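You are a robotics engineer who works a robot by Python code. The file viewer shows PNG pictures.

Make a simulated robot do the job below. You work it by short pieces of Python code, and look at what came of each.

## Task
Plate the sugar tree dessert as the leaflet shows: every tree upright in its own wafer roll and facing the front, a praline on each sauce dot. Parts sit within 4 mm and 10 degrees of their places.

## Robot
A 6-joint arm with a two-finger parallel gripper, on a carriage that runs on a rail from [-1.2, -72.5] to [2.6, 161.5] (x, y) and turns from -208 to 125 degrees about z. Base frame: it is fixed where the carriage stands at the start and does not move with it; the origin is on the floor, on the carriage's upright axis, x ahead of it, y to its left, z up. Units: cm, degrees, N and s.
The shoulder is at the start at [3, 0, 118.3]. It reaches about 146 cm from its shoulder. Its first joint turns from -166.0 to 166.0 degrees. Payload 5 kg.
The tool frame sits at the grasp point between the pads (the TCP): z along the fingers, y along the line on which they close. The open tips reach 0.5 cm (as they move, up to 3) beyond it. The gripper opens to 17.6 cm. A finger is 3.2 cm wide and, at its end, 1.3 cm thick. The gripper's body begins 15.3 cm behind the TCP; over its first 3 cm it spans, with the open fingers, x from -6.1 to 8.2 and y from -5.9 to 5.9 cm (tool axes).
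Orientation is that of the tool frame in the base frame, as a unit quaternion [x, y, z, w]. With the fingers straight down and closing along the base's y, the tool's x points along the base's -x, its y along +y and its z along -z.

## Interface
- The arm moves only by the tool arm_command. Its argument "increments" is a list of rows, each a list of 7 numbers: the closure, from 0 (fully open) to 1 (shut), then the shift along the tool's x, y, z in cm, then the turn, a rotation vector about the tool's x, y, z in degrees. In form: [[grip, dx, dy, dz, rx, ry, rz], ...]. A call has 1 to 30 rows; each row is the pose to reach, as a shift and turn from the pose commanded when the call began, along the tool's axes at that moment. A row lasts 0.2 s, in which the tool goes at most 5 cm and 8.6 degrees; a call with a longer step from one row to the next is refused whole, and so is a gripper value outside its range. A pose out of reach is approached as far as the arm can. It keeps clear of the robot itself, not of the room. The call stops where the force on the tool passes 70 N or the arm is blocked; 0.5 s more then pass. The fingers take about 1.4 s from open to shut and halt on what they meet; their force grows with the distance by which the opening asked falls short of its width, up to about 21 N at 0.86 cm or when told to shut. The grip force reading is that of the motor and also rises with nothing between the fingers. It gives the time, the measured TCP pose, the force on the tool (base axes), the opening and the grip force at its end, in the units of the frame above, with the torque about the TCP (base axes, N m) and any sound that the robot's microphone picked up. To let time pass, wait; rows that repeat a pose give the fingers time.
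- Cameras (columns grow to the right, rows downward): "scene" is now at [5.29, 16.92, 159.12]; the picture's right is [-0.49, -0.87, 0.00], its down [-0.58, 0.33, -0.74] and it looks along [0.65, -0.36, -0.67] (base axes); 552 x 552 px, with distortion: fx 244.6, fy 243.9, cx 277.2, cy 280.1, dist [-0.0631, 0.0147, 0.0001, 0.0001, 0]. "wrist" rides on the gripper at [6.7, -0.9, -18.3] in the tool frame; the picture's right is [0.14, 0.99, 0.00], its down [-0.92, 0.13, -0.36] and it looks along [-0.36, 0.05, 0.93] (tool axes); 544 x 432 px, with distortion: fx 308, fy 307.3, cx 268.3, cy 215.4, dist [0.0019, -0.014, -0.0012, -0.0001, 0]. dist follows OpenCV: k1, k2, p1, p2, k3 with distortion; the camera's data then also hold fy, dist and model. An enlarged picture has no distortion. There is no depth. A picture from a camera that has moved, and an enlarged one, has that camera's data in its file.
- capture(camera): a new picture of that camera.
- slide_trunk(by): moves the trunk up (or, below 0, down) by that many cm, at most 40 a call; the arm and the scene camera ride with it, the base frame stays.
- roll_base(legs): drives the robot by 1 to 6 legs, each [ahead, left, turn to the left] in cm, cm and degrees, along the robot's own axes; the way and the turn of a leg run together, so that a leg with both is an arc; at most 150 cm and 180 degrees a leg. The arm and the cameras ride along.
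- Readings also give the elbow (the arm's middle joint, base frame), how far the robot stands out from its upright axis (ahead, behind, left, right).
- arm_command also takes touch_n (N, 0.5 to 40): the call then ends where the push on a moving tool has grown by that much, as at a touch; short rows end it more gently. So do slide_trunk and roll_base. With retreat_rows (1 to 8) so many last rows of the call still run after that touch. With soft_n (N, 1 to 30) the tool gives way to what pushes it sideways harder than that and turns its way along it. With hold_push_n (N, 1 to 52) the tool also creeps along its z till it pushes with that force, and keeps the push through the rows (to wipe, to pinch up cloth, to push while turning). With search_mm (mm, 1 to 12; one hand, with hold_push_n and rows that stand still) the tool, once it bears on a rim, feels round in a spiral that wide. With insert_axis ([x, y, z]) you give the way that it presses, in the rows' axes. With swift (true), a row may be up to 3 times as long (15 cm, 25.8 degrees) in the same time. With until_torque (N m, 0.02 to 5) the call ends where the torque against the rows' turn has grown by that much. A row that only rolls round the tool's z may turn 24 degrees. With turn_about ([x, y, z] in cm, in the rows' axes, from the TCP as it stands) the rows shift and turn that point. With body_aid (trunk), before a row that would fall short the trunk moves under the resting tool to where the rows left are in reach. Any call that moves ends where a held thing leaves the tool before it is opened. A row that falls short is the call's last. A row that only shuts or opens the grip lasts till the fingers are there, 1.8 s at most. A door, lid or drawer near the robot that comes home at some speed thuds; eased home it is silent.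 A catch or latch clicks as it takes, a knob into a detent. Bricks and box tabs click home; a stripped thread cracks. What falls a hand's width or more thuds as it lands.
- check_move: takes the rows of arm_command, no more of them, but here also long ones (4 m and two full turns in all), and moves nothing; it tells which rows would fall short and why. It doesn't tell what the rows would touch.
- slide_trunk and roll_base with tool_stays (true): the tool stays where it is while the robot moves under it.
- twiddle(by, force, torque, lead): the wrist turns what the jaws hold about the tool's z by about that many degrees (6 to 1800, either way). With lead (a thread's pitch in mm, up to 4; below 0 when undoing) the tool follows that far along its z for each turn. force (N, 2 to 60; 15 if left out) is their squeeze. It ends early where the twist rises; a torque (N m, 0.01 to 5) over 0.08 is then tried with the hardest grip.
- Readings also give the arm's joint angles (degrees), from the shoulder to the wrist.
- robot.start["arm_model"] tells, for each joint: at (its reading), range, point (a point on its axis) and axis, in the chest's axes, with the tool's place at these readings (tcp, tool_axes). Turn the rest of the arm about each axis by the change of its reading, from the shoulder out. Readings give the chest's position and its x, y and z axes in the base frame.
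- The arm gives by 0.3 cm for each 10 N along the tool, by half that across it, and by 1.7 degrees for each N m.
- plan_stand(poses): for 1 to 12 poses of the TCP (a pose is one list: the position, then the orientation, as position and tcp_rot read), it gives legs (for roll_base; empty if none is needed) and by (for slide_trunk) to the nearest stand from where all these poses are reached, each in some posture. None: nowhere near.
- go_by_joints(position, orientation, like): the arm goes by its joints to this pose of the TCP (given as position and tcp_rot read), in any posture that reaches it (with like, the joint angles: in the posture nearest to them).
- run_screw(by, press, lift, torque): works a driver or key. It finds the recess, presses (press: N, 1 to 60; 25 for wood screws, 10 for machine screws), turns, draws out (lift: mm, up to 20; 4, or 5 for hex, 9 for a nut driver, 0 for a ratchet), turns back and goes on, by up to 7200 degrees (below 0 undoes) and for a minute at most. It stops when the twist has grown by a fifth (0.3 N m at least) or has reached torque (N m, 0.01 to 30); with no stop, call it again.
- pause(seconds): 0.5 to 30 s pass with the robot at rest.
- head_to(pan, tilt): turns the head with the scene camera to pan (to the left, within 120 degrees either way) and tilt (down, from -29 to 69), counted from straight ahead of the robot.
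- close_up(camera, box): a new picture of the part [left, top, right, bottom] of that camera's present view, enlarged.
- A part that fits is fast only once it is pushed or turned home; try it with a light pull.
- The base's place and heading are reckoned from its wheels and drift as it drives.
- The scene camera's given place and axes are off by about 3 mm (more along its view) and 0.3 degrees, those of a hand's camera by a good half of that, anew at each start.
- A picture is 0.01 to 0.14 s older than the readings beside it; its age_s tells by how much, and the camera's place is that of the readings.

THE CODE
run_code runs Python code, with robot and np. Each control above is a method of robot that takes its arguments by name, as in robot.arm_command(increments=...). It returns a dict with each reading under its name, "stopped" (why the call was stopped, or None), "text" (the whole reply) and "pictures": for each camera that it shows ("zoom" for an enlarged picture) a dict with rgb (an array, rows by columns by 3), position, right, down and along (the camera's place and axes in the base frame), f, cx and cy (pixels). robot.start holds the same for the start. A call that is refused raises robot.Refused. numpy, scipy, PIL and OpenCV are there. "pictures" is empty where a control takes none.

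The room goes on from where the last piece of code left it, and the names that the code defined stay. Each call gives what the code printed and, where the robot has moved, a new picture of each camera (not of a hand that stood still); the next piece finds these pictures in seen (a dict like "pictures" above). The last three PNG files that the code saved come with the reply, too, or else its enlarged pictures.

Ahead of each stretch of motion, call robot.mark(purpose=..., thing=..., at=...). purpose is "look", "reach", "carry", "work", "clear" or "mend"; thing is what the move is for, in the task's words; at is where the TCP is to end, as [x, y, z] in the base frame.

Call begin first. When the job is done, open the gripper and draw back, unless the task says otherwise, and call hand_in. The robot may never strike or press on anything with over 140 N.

Request:
begin()

```text
The code runs in /workdir/runs/start0.
t: 0.0
position: [55.39, -52.1, 114.07]
tcp_rot: [0.001, 1.0, -0.001, -0.001]
contact_force: [-0.1, 0.9, -0.7]
ft_torque: [0.0, 0.03, -0.01]
width: 17.59
finger_force: 0.0
joint angles: [44.8, 28.1, 0.0, 101.0, 0.0, 50.9, -44.8]
elbow: [27.48, -24.35, 173.68]
trunk travel left (down, up): [-15.0, 20.0]
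robot x, y, heading: [-0.06, -0.01, 0.1]
stands out: [62.5, 24.7, 184.7, 95.7]
chest position: [0.05, -0.04, 118.34]
chest axes: [[1.0, 0.0, 0.0], [0.0, 1.0, 0.0], [0.0, 0.0, 1.0]]
head pan, tilt: [-29.2, 42.1]
at 0 s; pictures: scene, wrist
```

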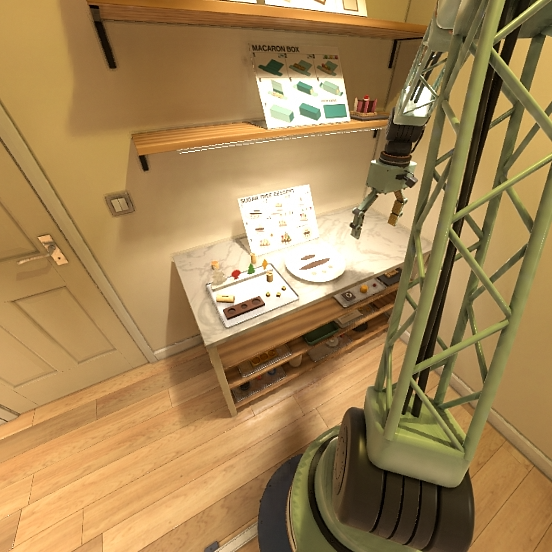

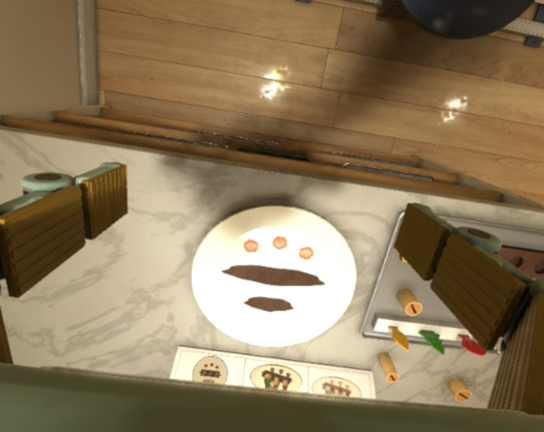

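```python
print(robot.start.keys())
for k,v in robot.start.items():
    if k not in ('pictures','text'): print(k,v)
for c,p in robot.start['pictures'].items():
    print(c,{k:v for k,v in p.items() if k!='rgb'})
a=robot.close_up(camera='scene',box=[230,175,325,270])
b=robot.close_up(camera='scene',box=[200,240,300,340])
c=robot.close_up(camera='scene',box=[270,220,360,310])
print(a['text'])
```

```text
dict_keys(['stopped', 'text', 't', 'position', 'tcp_rot', 'contact_force', 'ft_torque', 'width', 'finger_force', 'joint angles', 'elbow', 'trunk travel left (down, up)', 'robot x, y, heading', 'stands out', 'chest position', 'chest axes', 'head pan, tilt', 'pictures', 'arm_model'])
stopped None
t 0.0
position [55.39, -52.1, 114.07]
tcp_rot [0.001, 1.0, -0.001, -0.001]
contact_force [-0.1, 0.9, -0.7]
ft_torque [0.0, 0.03, -0.01]
width 17.59
finger_force 0.0
joint angles [44.8, 28.1, 0.0, 101.0, 0.0, 50.9, -44.8]
elbow [27.48, -24.35, 173.68]
trunk travel left (down, up) [-15.0, 20.0]
robot x, y, heading [-0.06, -0.01, 0.1]
stands out [62.5, 24.7, 184.7, 95.7]
chest position [0.05, -0.04, 118.34]
chest axes [[1.0, 0.0, 0.0], [0.0, 1.0, 0.0], [0.0, 0.0, 1.0]]
head pan, tilt [-29.2, 42.1]
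arm_model {'at': [44.82, 28.06, 0.0, 101.0, 0.0, 50.94, -44.82], 'range': [[-164.0, 164.0], [-84.0, 118.0], [0.0, 0.0], [2.0, 147.0], [-164.0, 164.0], [-115.0, 115.0], [-172.0, 172.0]], 'point': [[3.0, 0.0, -17.8], [3.0, 0.0, 0.0], [9.5, -6.46, 17.2], [27.49, -24.34, 55.21], [37.79, -34.58, 49.22], [55.41, -52.08, 29.06], [55.41, -52.08, 22.06]], 'axis': [[0.0, 0.0, -1.0], [0.7049, 0.7093, 0.0], [0.0, 0.0, 0.0], [0.7049, 0.7093, 0.0], [0.5508, -0.5473, -0.6301], [0.7049, 0.7093, 0.0], [0.0, 0.0, -1.0]], 'slides': [False, False, False, False, False, False, False], 'tcp': [55.41, -52.08, -4.24], 'tool_axes': [[-1.0, 0.0, 0.0], [0.0, 1.0, 0.0], [0.0, 0.0, -1.0]]}
scene {'position': array([  5.29,  16.92, 159.12]), 'right': array([-0.4884, -0.8726,  0.    ]), 'down': array([-0.5849,  0.3274, -0.7421]), 'along': array([ 0.6475, -0.3624, -0.6703]), 'f': 244.6, 'cx': 277.2, 'cy': 280.1, 'fy': 243.9, 'dist': array([-0.0631,  0.0147,  0.0001,  0.0001,  0.    ]), 'model': 'radial', 'age_s': 0.045}
wrist {'position': array([ 48.72, -53.09, 132.4 ]), 'right': array([-1.390e-01,  9.903e-01, -9.000e-04]), 'down': array([0.9227, 0.1298, 0.3632]), 'along': array([ 0.3597,  0.0495, -0.9317]), 'f': 308.0, 'cx': 268.3, 'cy': 215.4, 'fy': 307.3, 'dist': array([ 0.0019, -0.014 , -0.0012, -0.0001,  0.    ]), 'model': 'radial', 'age_s': 0.03}
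5.71 times; it has an f, cx and cy of its own
at 0 s; pictures: 002_zoom.png, 003_zoom.png, 004_zoom.png
```

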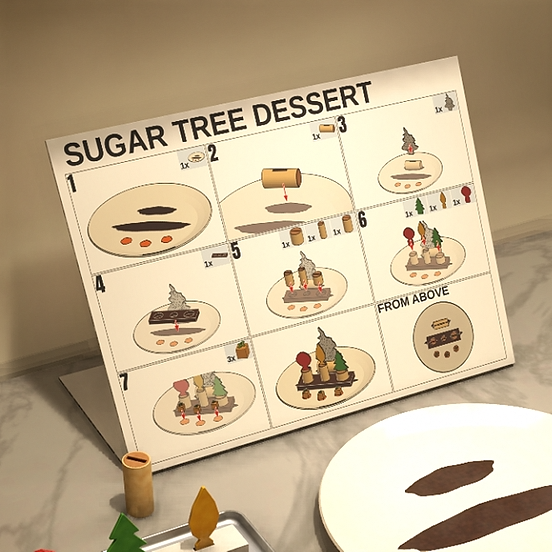

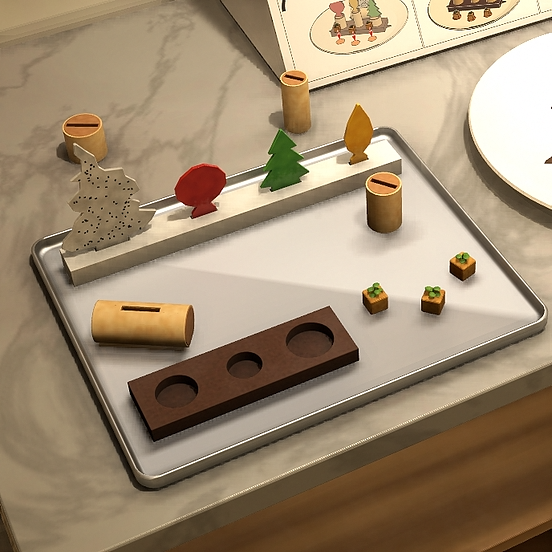

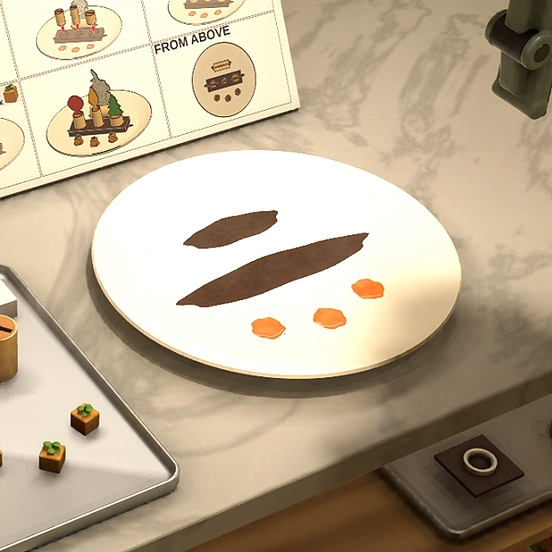

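```python
import cv2, os
from PIL import Image
def save(p,name,scale=1):
    im=p['rgb'] if isinstance(p,dict) else p
    if scale!=1: im=cv2.resize(im,None,fx=scale,fy=scale,interpolation=cv2.INTER_CUBIC)
    Image.fromarray(im).save(name)
Z={}
for n,box in dict(l1=[238,192,283,237],l2=[276,183,321,228],l3=[245,218,290,263],l4=[278,212,323,257]).items():
    Z[n]=robot.close_up(camera='scene',box=box)['pictures']['zoom']
    print({k:v for k,v in Z[n].items() if k!='rgb'})
save(np.hstack([Z['l1']['rgb'],Z['l2']['rgb']]),'a.png',1.5)
save(np.hstack([Z['l3']['rgb'],Z['l4']['rgb']]),'b.png',1.5)
```

```text
{'position': array([  5.29,  16.92, 159.12]), 'right': array([-0.4884, -0.8726,  0.    ]), 'down': array([-0.5849,  0.3274, -0.7421]), 'along': array([ 0.6475, -0.3624, -0.6703]), 'f': 2943.4, 'cx': 478.4, 'cy': 1073.3, 'age_s': 0.045}
{'position': array([  5.29,  16.92, 159.12]), 'right': array([-0.4884, -0.8726,  0.    ]), 'down': array([-0.5849,  0.3274, -0.7421]), 'along': array([ 0.6475, -0.3624, -0.6703]), 'f': 2926.6, 'cx': 18.3, 'cy': 1178.5, 'age_s': 0.045}
{'position': array([  5.29,  16.92, 159.12]), 'right': array([-0.4884, -0.8726,  0.    ]), 'down': array([-0.5849,  0.3274, -0.7421]), 'along': array([ 0.6475, -0.3624, -0.6703]), 'f': 2971.9, 'cx': 394.4, 'cy': 760.1, 'age_s': 0.045}
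{'position': array([  5.29,  16.92, 159.12]), 'right': array([-0.4884, -0.8726,  0.    ]), 'down': array([-0.5849,  0.3274, -0.7421]), 'along': array([ 0.6475, -0.3624, -0.6703]), 'f': 2960.4, 'cx': -8.0, 'cy': 832.7, 'age_s': 0.045}
at 0 s; pictures: a.png, b.png
```

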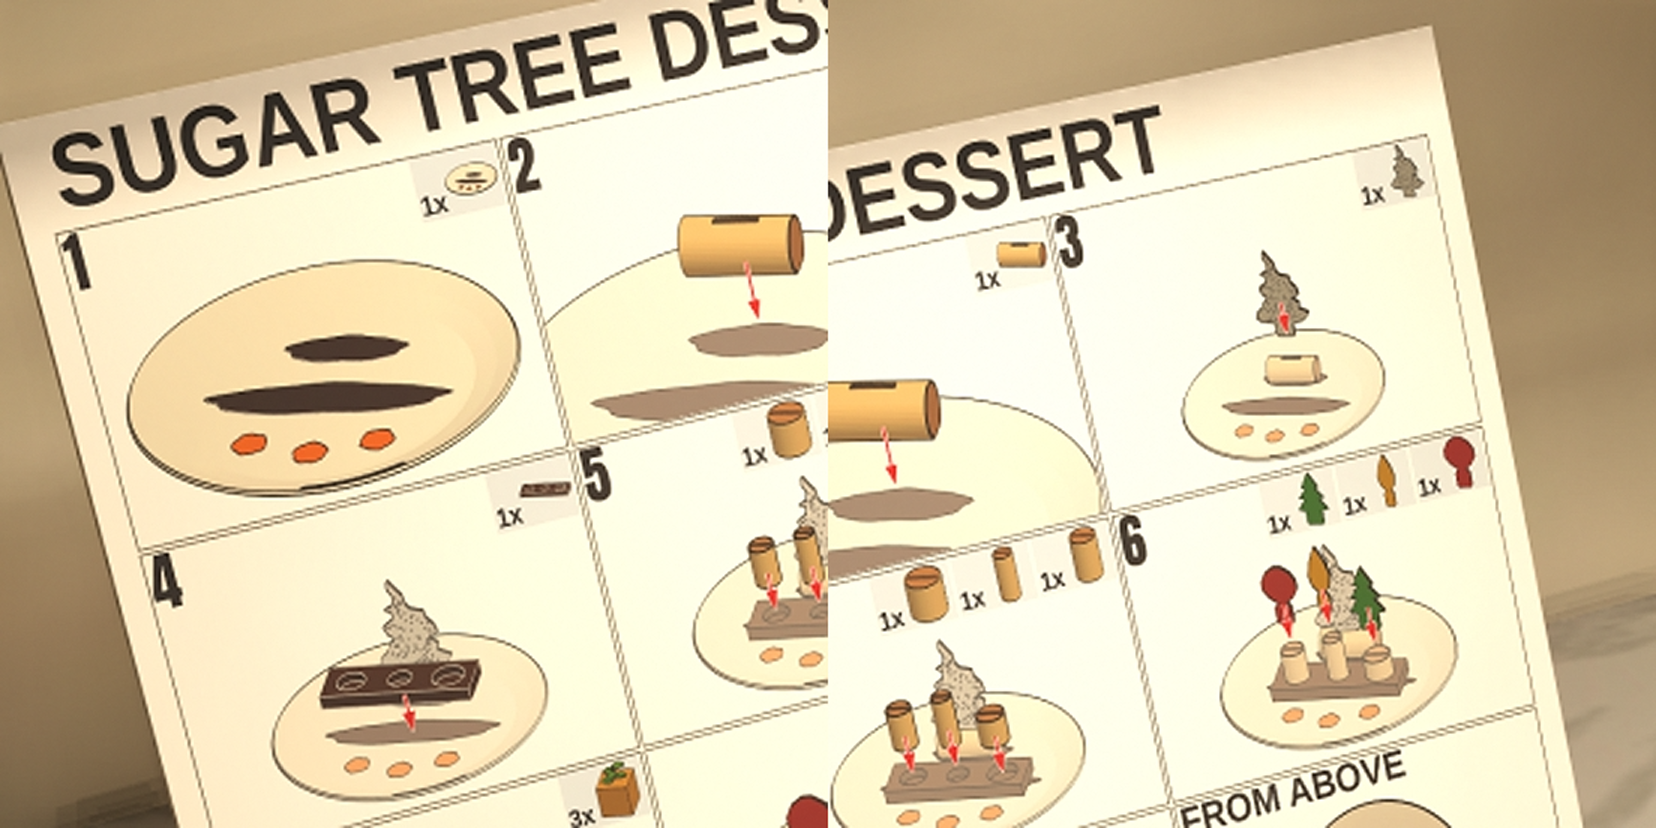

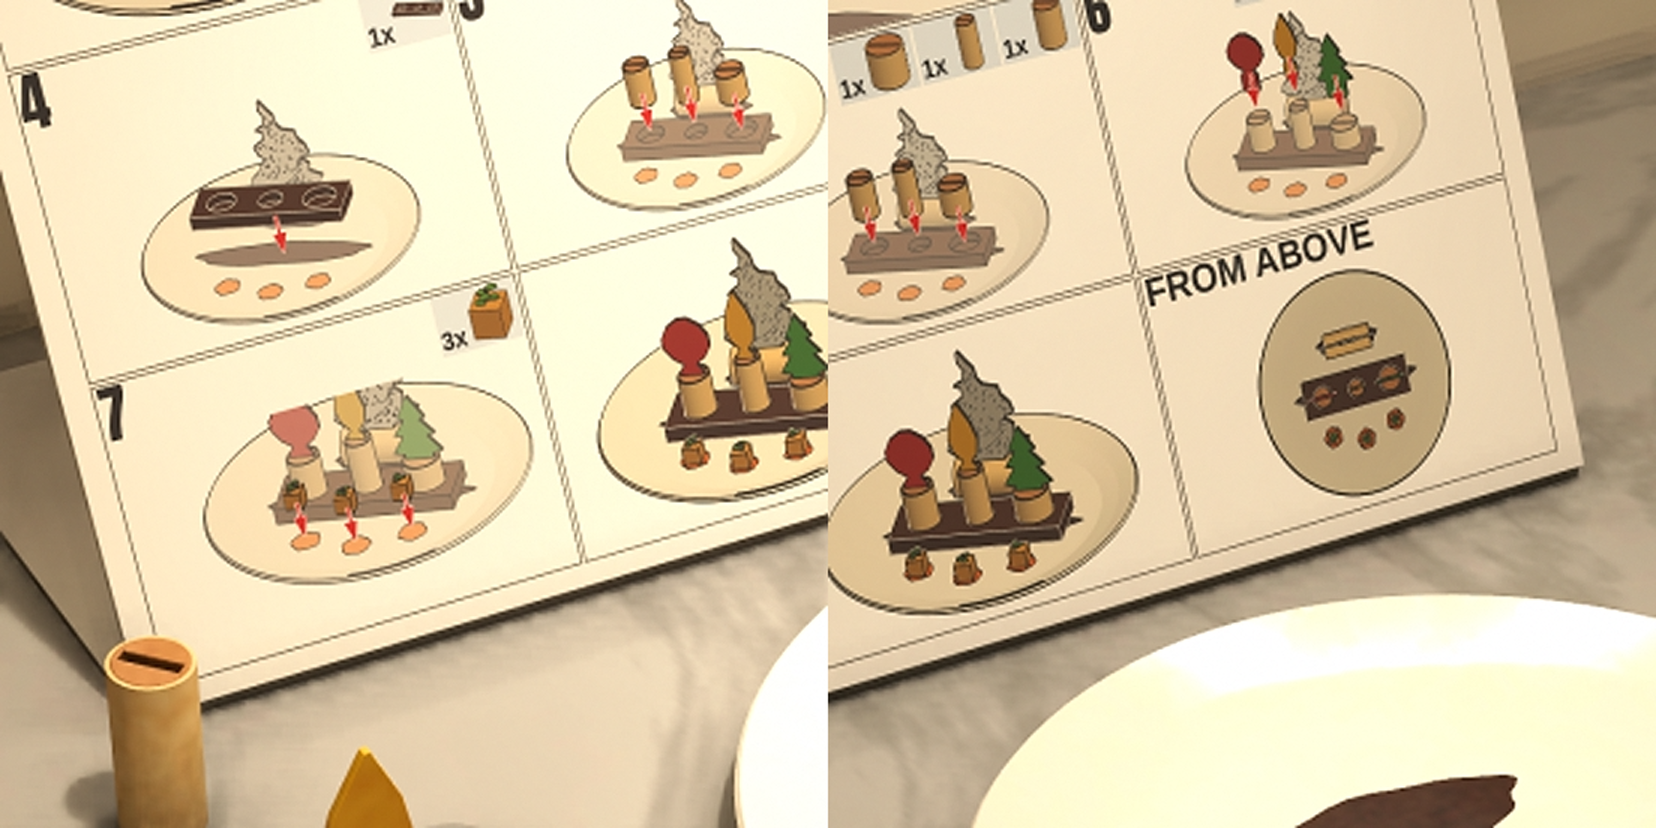

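```python
for n,box in dict(w1=[180,195,370,350],w2=[360,250,544,410],w3=[170,330,290,425]).items():
    Z[n]=robot.close_up(camera='wrist',box=box)['pictures']['zoom']
    print(Z[n]['rgb'].shape,{k:v for k,v in Z[n].items() if k!='rgb'})
save(Z['w1'],'a.png',2);save(Z['w2'],'b.png',2);save(Z['w3'],'c.png',2)
```

```text
(435, 544, 3) {'position': array([ 48.72, -53.09, 132.4 ]), 'right': array([-1.390e-01,  9.903e-01, -9.000e-04]), 'down': array([0.9227, 0.1298, 0.3632]), 'along': array([ 0.3597,  0.0495, -0.9317]), 'f': 861.1, 'cx': 253.1, 'cy': 57.0, 'age_s': 0.03}
(435, 544, 3) {'position': array([ 48.72, -53.09, 132.4 ]), 'right': array([-1.390e-01,  9.903e-01, -9.000e-04]), 'down': array([0.9227, 0.1298, 0.3632]), 'along': array([ 0.3597,  0.0495, -0.9317]), 'f': 812.0, 'cx': -203.4, 'cy': -91.5, 'age_s': 0.03}
(435, 544, 3) {'position': array([ 48.72, -53.09, 132.4 ]), 'right': array([-1.390e-01,  9.903e-01, -9.000e-04]), 'down': array([0.9227, 0.1298, 0.3632]), 'along': array([ 0.3597,  0.0495, -0.9317]), 'f': 1389.8, 'cx': 445.7, 'cy': -518.9, 'age_s': 0.03}
at 0 s; pictures: a.png, b.png, c.png
```

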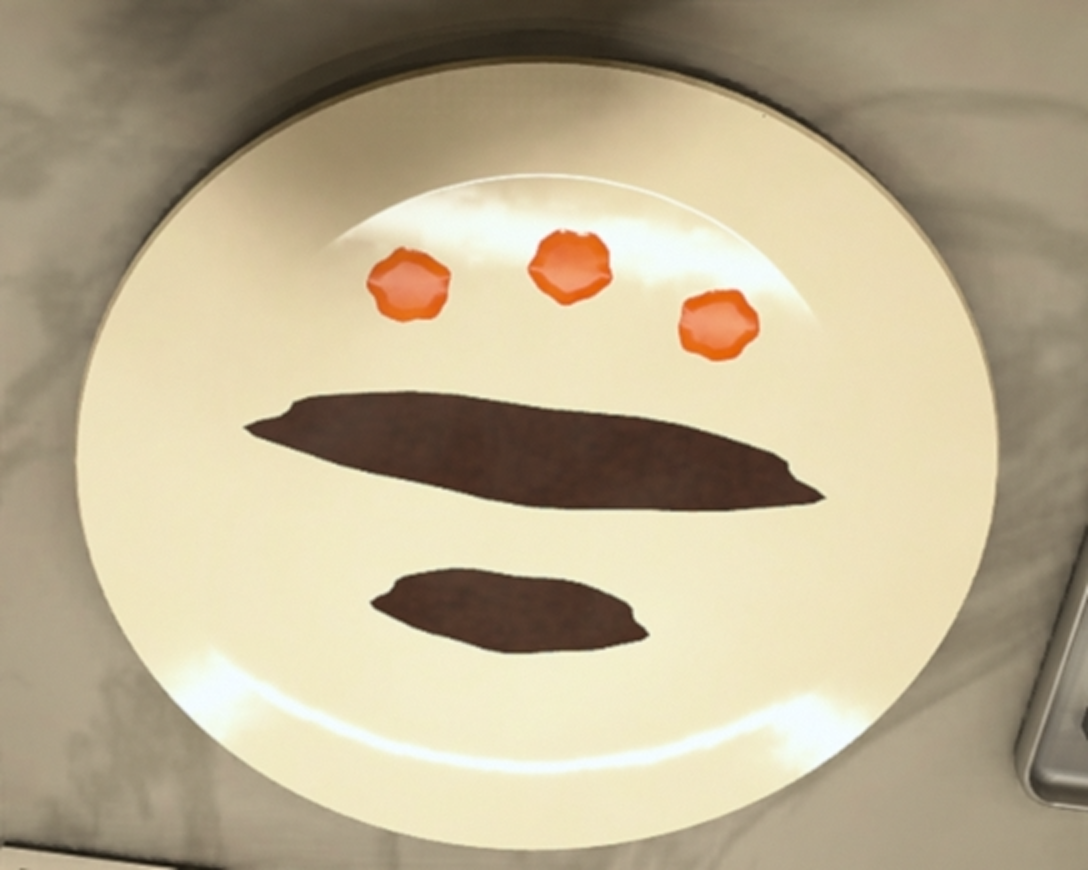

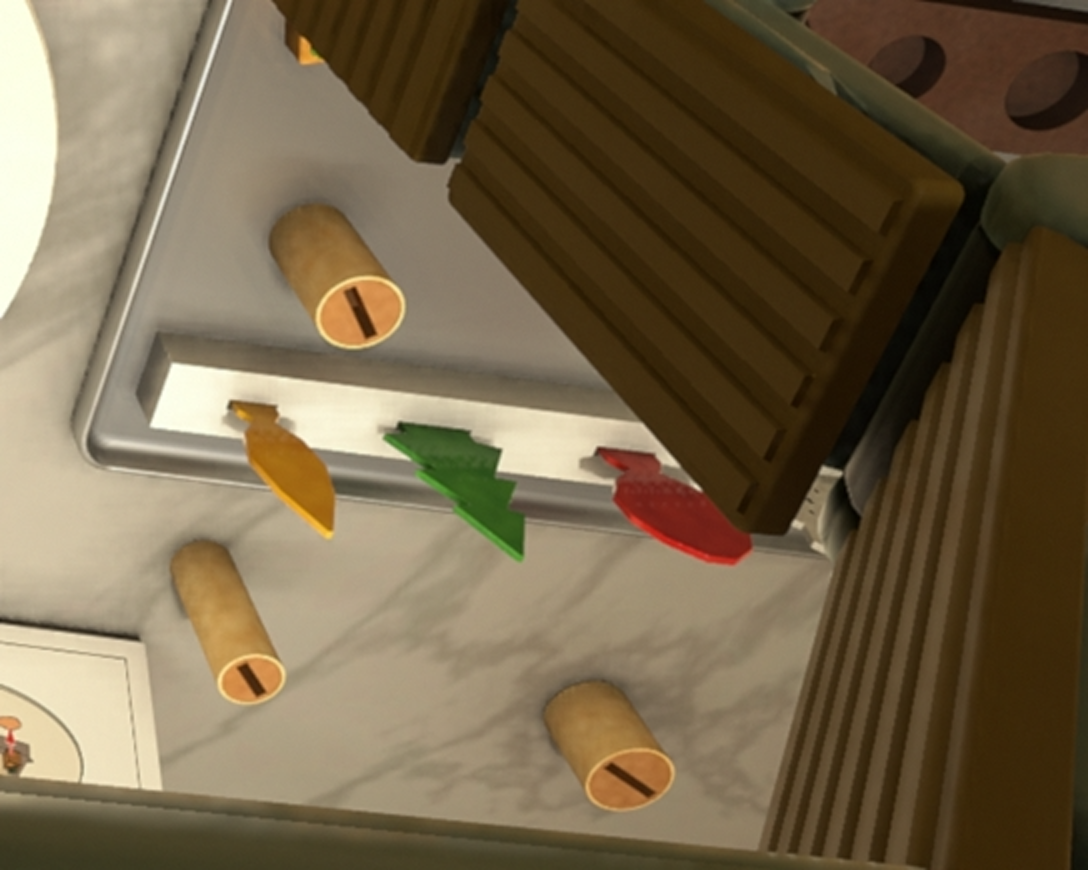

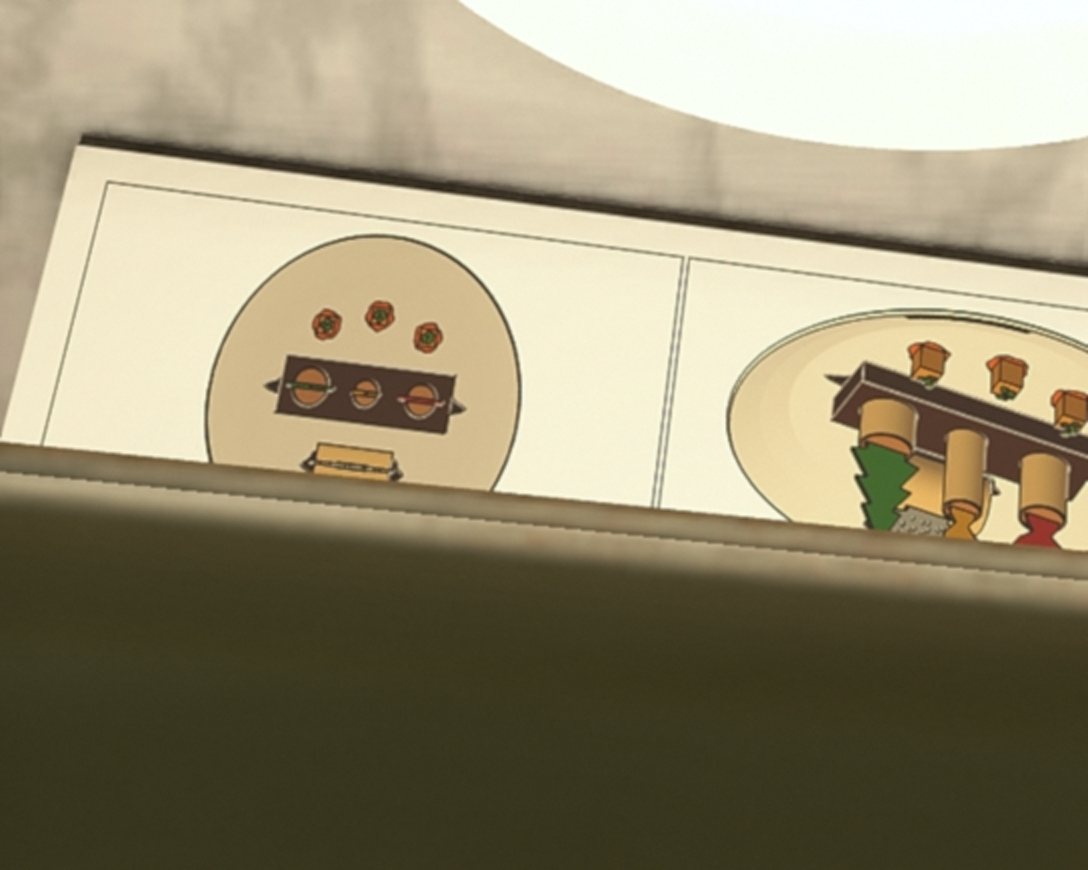

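```python
from scipy.spatial.transform import Rotation as Rot
from scipy.optimize import least_squares
np.set_printoptions(precision=3,suppress=True,linewidth=150)
def Kof(p): return np.array([[p['f'],0,p['cx']],[0,p.get('fy',p['f']),p['cy']],[0,0,1.]])
def Rof(p):
    R=np.array([p['right'],p['down'],p['along']],float).T
    U,_,Vt=np.linalg.svd(R); return U@Vt
def ray(p,uv):
    uv=np.array(uv,float).reshape(-1,1,2)
    n=cv2.undistortPoints(uv,Kof(p),np.array(p.get('dist',np.zeros(5)),float)).reshape(-1,2)
    d=np.c_[n,np.ones(len(n))]@Rof(p).T
    return d/np.linalg.norm(d,axis=1,keepdims=True)
def proj(p,X):
    X=np.array(X,float).reshape(-1,3)
    Xc=(X-p['position'])@Rof(p)
    uv,_=cv2.projectPoints(Xc,np.zeros(3),np.zeros(3),Kof(p),np.array(p.get('dist',np.zeros(5)),float))
    return uv.reshape(-1,2)
def onz(p,uv,z):
    d=ray(p,uv); t=(z-p['position'][2])/d[:,2]
    return p['position']+d*t[:,None]
def tri(obs):
    A=np.zeros((3,3));b=np.zeros(3)
    for p,uv in obs:
        d=ray(p,uv)[0];M=np.eye(3)-np.outer(d,d);A+=M;b+=M@p['position']
    X=np.linalg.solve(A,b)
    res=[np.linalg.norm(np.cross(X-p['position'],ray(p,uv)[0])) for p,uv in obs]
    return X,np.array(res)
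def ortho(p,z,x0,x1,y0,y1,s=20):
    # picture as seen from the robot's side: up = +x, right = -y
    xs=x1-(np.arange(int((x1-x0)*s)))/s; ys=y1-(np.arange(int((y1-y0)*s)))/s
    XX,YY=np.meshgrid(xs,ys,indexing='ij')
    uv=proj(p,np.c_[XX.ravel(),YY.ravel(),np.full(XX.size,z)]).astype(np.float32)
    im=cv2.remap(p['rgb'],uv[:,0].reshape(XX.shape),uv[:,1].reshape(XX.shape),cv2.INTER_CUBIC)
    return im
def grid(im,x1,y1,s,step=1,col=(0,255,255)):
    im=im.copy();H,W=im.shape[:2]
    for x in np.arange(np.floor(x1),x1-H/s,-step):
        r=int(round((x1-x)*s)); cv2.line(im,(0,r),(8,r),col,1); cv2.putText(im,'%g'%x,(10,r+4),0,0.4,col,1)
    for y in np.arange(np.floor(y1),y1-W/s,-step):
        c=int(round((y1-y)*s)); cv2.line(im,(c,0),(c,8),col,1); cv2.putText(im,'%g'%y,(c-12,20),0,0.4,col,1)
    return im
Z['s_tray']=b['pictures']['zoom'];Z['s_plate']=c['pictures']['zoom']
sp=Z['s_plate'];w1=Z['w1'];w2=Z['w2'];st=Z['s_tray']
h=lambda u,v:((u+.5)/2-.5,(v+.5)/2-.5)
for n,o in dict(dotL=[(sp,(268,327)),(w1,h(719,325))],dotM=[(sp,(329.5,318)),(w1,h(570,267))],dotR=[(sp,(368,289)),(w1,h(409,285))],
  longL=[(sp,(176,304)),(w1,h(826,497))],longR=[(sp,(369,234)),(w1,h(244,428))],shL=[(sp,(183,244)),(w1,h(649,635))],shR=[(sp,(277,211)),(w1,h(371,603))],
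  thin=[(st,(294,77)),(w2,h(251,679))],mid=[(st,(384,182)),(w2,h(360,312))],fat=[(st,(83,124)),(w2,h(629,779))],
  ytip=[(st,(358,103)),(w2,h(331,536))],gtip=[(st,(281,128)),(w2,h(521,559))],rackc=[(st,(402,157)),(w2,h(172,363))]).items():
    print(n,*tri(o))
```

```text
dotL [ 74.587 -42.441  82.53 ] [0.261 0.261]
dotM [ 73.269 -47.563  82.339] [0.258 0.258]
dotR [ 74.702 -52.635  82.286] [0.29 0.29]
longL [ 80.597 -37.619  82.498] [0.251 0.251]
longR [ 80.83  -57.55   82.146] [0.213 0.213]
shL [ 87.206 -42.611  82.334] [0.24 0.24]
shR [ 87.314 -52.52   82.208] [0.238 0.238]
thin [ 97.699 -21.079  86.997] [0.201 0.201]
mid [ 81.271 -21.72   86.313] [0.246 0.246]
fat [103.302  -2.594  84.779] [0.211 0.211]
ytip [ 87.488 -22.548  90.238] [0.186 0.186]
gtip [ 87.91  -15.536  89.903] [0.214 0.214]
rackc [ 86.325 -26.131  83.653] [0.233 0.233]
at 0 s; pictures: none, as the robot has not moved
```

```python
im=grid(ortho(st,81.7,62,108,-32,14,20),108,14,20,2)
save(im,'a.png')
im=grid(ortho(w1,82.3,62,100,-66,-28,24),100,-28,24,2,(0,0,255))
save(im,'b.png')
for n,box in dict(t1=[205,255,255,305],t2=[235,250,285,300],t3=[215,285,265,335],t4=[245,270,295,320]).items():
    Z[n]=robot.close_up(camera='scene',box=box)['pictures']['zoom']
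save(np.vstack([np.hstack([Z['t1']['rgb'],Z['t2']['rgb']]),np.hstack([Z['t3']['rgb'],Z['t4']['rgb']])]),'c.png',1.4)
```

```text
at 0 s; pictures: a.png, b.png, c.png
```

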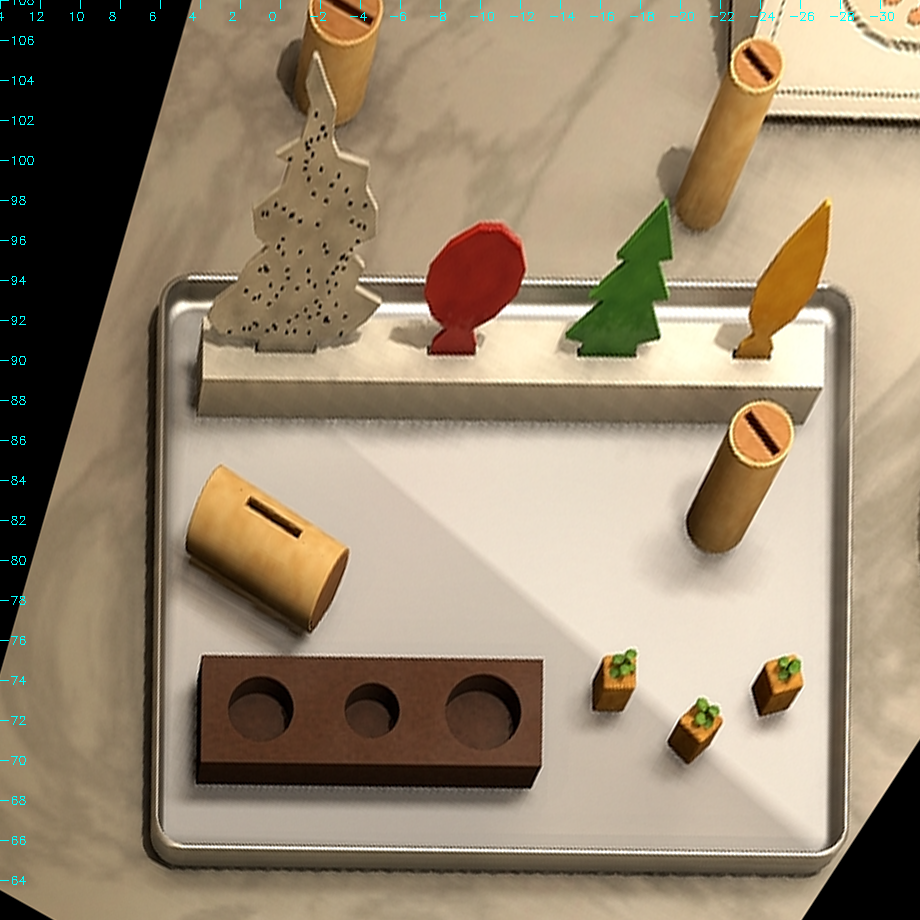

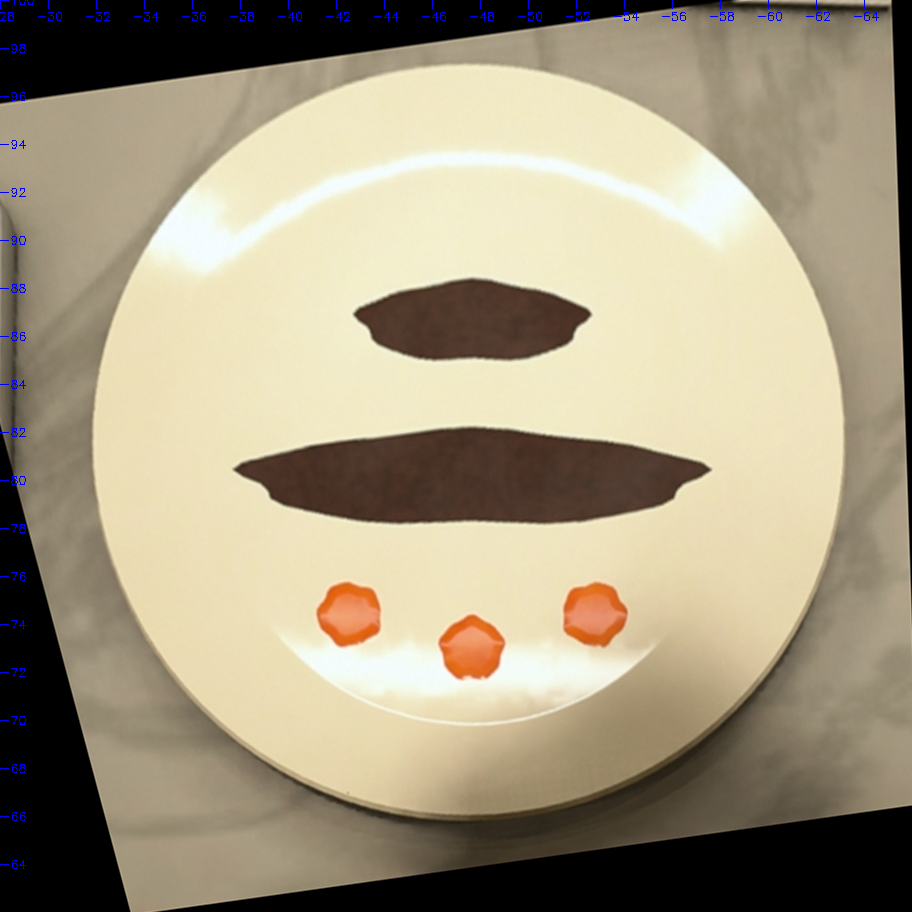

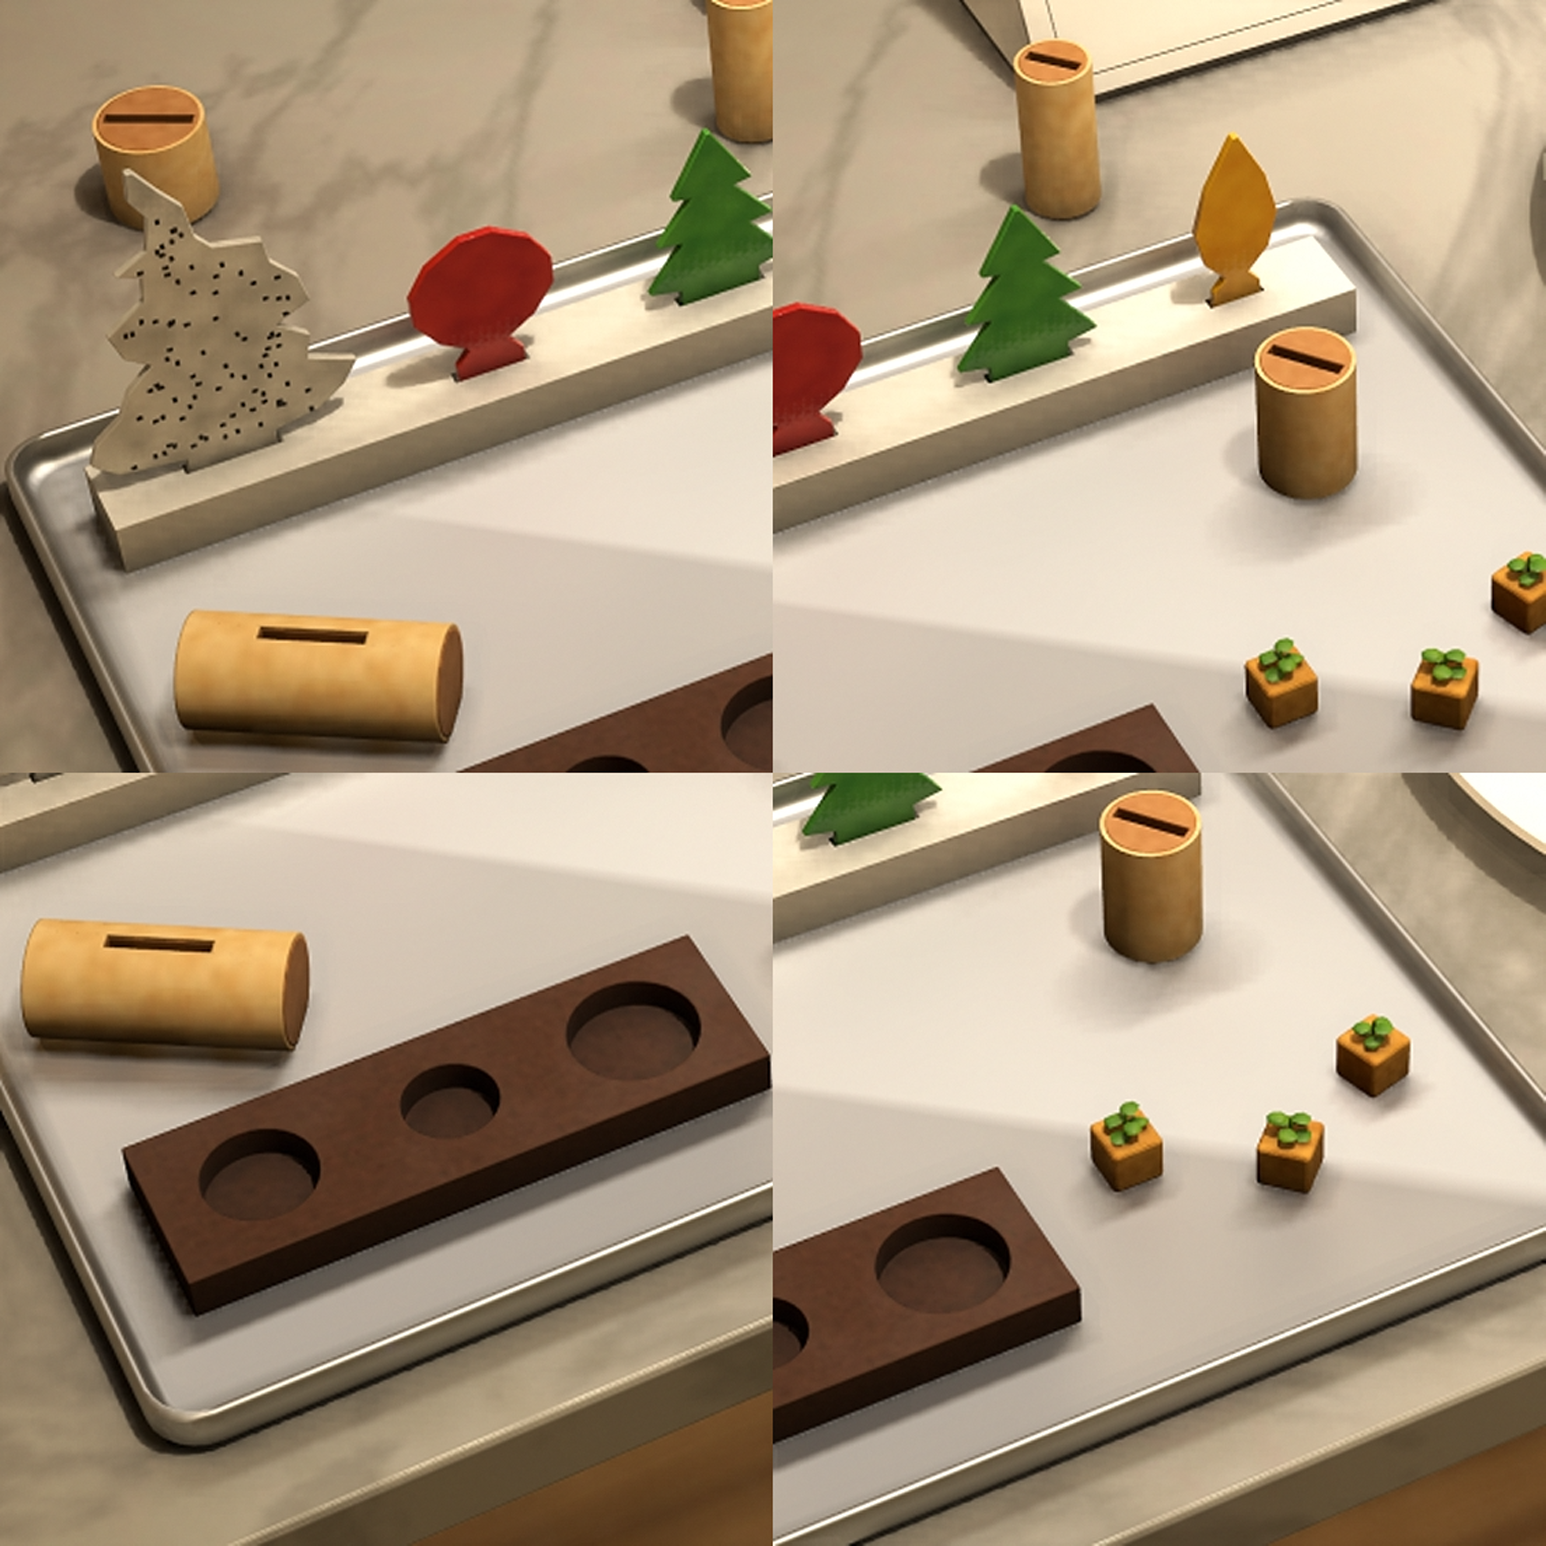

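```python
S0=robot.start['pictures']['scene'];W0=robot.start['pictures']['wrist']
print('floor/wall',onz(S0,[(165,357),(190,345),(100,378)],0))
print('table corners',onz(S0,[(173,255),(207,346)],81.3))
Z['g0']=robot.close_up(camera='scene',box=[335,150,427,242])['pictures']['zoom']
Z['sh']=robot.close_up(camera='scene',box=[110,100,210,200])['pictures']['zoom']
save(Z['g0'],'a.png',2);save(Z['sh'],'b.png',1.5);save(W0,'c.png',2)
```

```text
floor/wall [[125.751  43.315   0.   ]
 [127.122  24.363   0.   ]
 [130.536  87.056   0.   ]]
table corners [[125.901  14.257  81.3  ]
 [ 61.422  15.116  81.3  ]]
at 0 s; pictures: a.png, b.png, c.png
```

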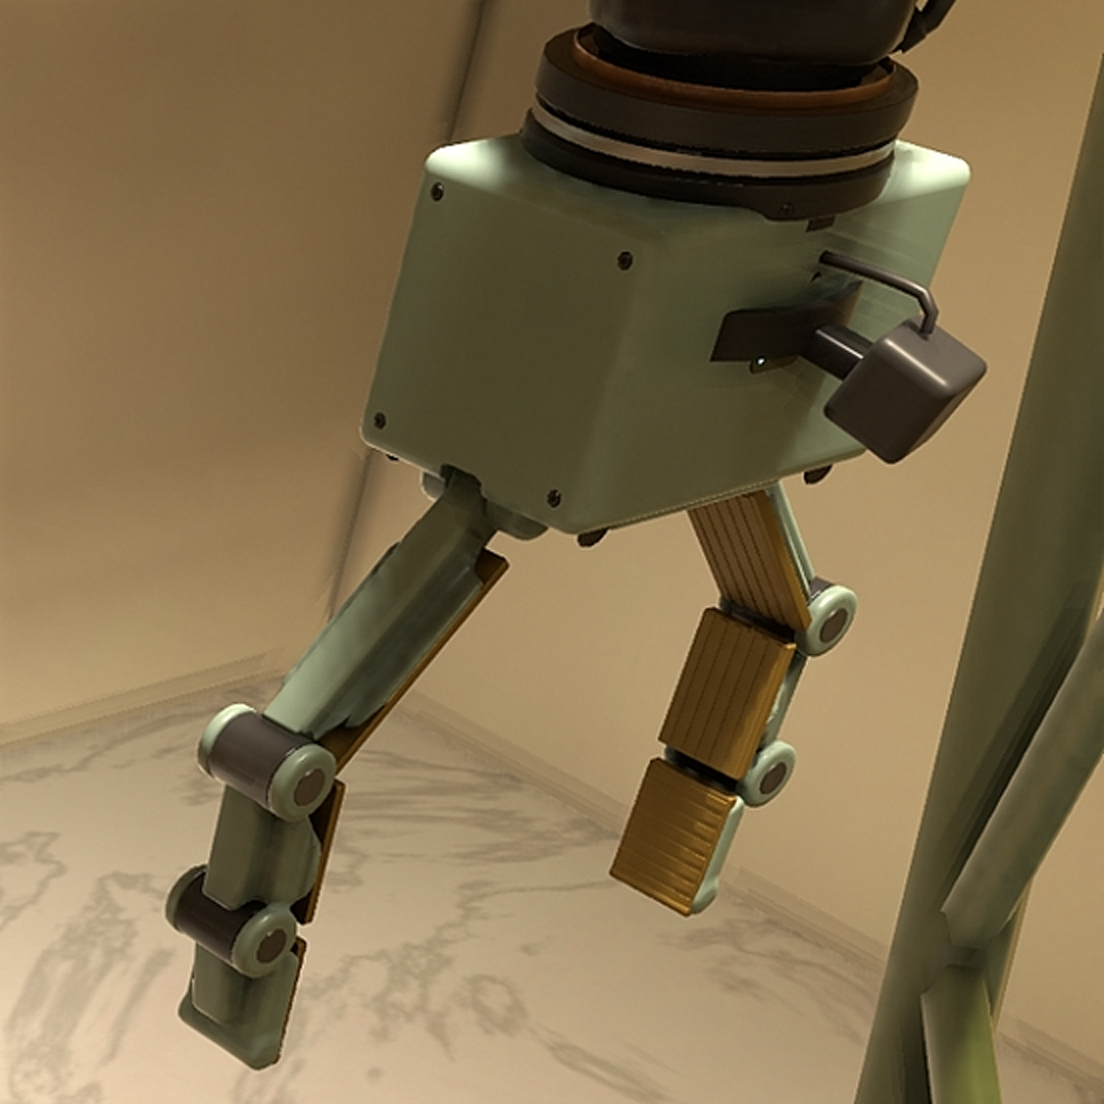

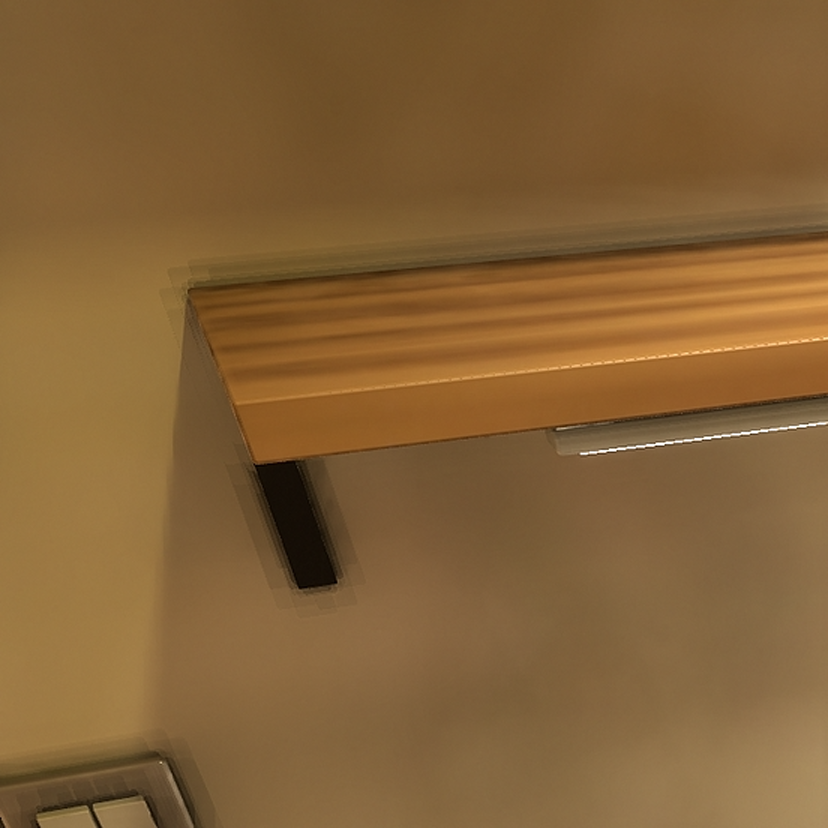

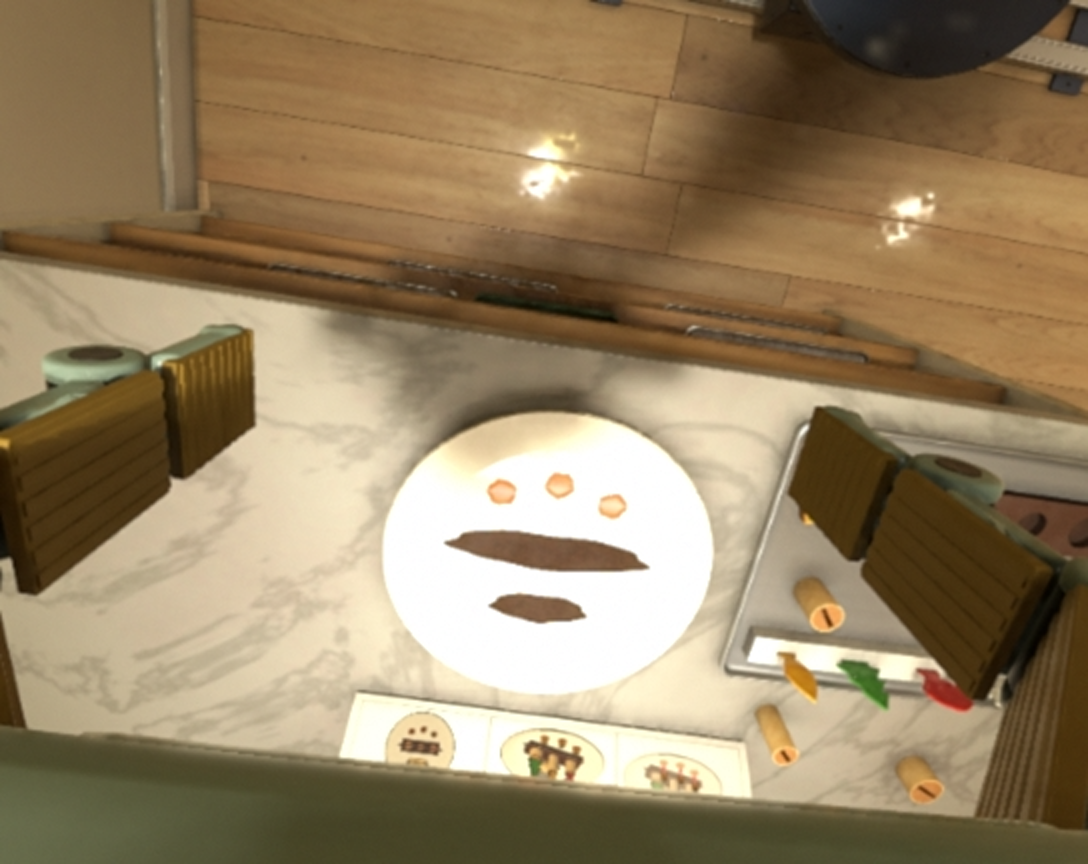

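```python
def onplane(p,uv,P0,n):
    d=ray(p,uv);n=np.array(n,float);t=((np.array(P0)-p['position'])@n)/(d@n);return p['position']+d*t[:,None]
sh=Z['sh']
B=onplane(sh,[(190/1.5,290/1.5)],[127,0,0],[1,0,0]);print('shelf back',B)
print('shelf front',onz(sh,[(235/1.5,403/1.5),(820/1.5,340/1.5)],B[0,2]))
F=onz(sh,[(235/1.5,403/1.5)],B[0,2])[0]
print('under',onplane(sh,[(255/1.5,463/1.5),(580/1.5,455/1.5)],F,[1,0,0]))
g0=Z['g0']
P0=np.array(robot.start['position']);R0=Rot.from_quat(robot.start['tcp_rot']).as_matrix()
# -y finger (wrist picture left)
for n,o in dict(tip_cam=[(g0,h(690,914)),(W0,h(253,333))],tip_far=[(g0,h(611,873)),(W0,h(256,425))],top_far=[(g0,h(652,760)),(W0,h(185,477))],top_cam=[(g0,h(737,797)),(W0,h(165,365))],
   kn=[(g0,h(772,777)),(W0,h(97,354))],kn2=[(g0,h(272,946)),(W0,h(960,468))]).items():
    X,r=tri(o);print(n,(X-P0)@R0,r)
for uv in [h(253,333),h(256,425),h(185,477),h(165,365)]:
    print((onplane(W0,[uv],P0+R0@[0,-8.8,0],R0[:,1])-P0)@R0)
for uv in [h(815,408),h(789,490),h(850,559),h(897,463)]:
    print((onplane(W0,[uv],P0+R0@[0,8.8,0],R0[:,1])-P0)@R0)
# leaflet
lf=a['pictures']['zoom']
print('leaflet base',onz(lf,[(138,470),(514,365)],81.3))
print('leaflet top',onplane(lf,[(46,140)],[0,-23.0,0],[0,1,0]),onplane(lf,[(457,56)],[0,-65.0,0],[0,1,0]))
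```

```text
shelf back [[127.     14.625 139.865]]
shelf front [[101.621  14.942 139.865]
 [100.937  -9.497 139.865]]
under [[101.621  14.995 137.626]
 [101.621   2.017 136.351]]
tip_cam [ 1.201 -9.056  0.582] [0.199 0.199]
tip_far [-2.018 -9.089  0.7  ] [0.265 0.265]
top_far [-2.082 -9.352 -3.257] [0.277 0.277]
top_cam [ 1.155 -9.491 -3.433] [0.262 0.262]
kn [  1.335 -10.769  -3.901] [0.322 0.322]
kn2 [ 1.476 10.821 -3.93 ] [0.161 0.161]
[[ 1.607 -8.8   -0.257]]
[[-1.358 -8.8   -0.22 ]]
[[-1.158 -8.8   -4.408]]
[[ 1.892 -8.8   -4.875]]
[[1.462 8.8   0.497]]
[[-1.509  8.8    0.447]]
[[-1.429  8.8   -3.894]]
[[ 1.662  8.8   -4.26 ]]
leaflet base [[103.701 -23.537  81.3  ]
 [101.255 -65.134  81.3  ]]
leaflet top [[117.177 -23.    108.208]] [[115.465 -65.    108.342]]
at 0 s; pictures: none, as the robot has not moved
```

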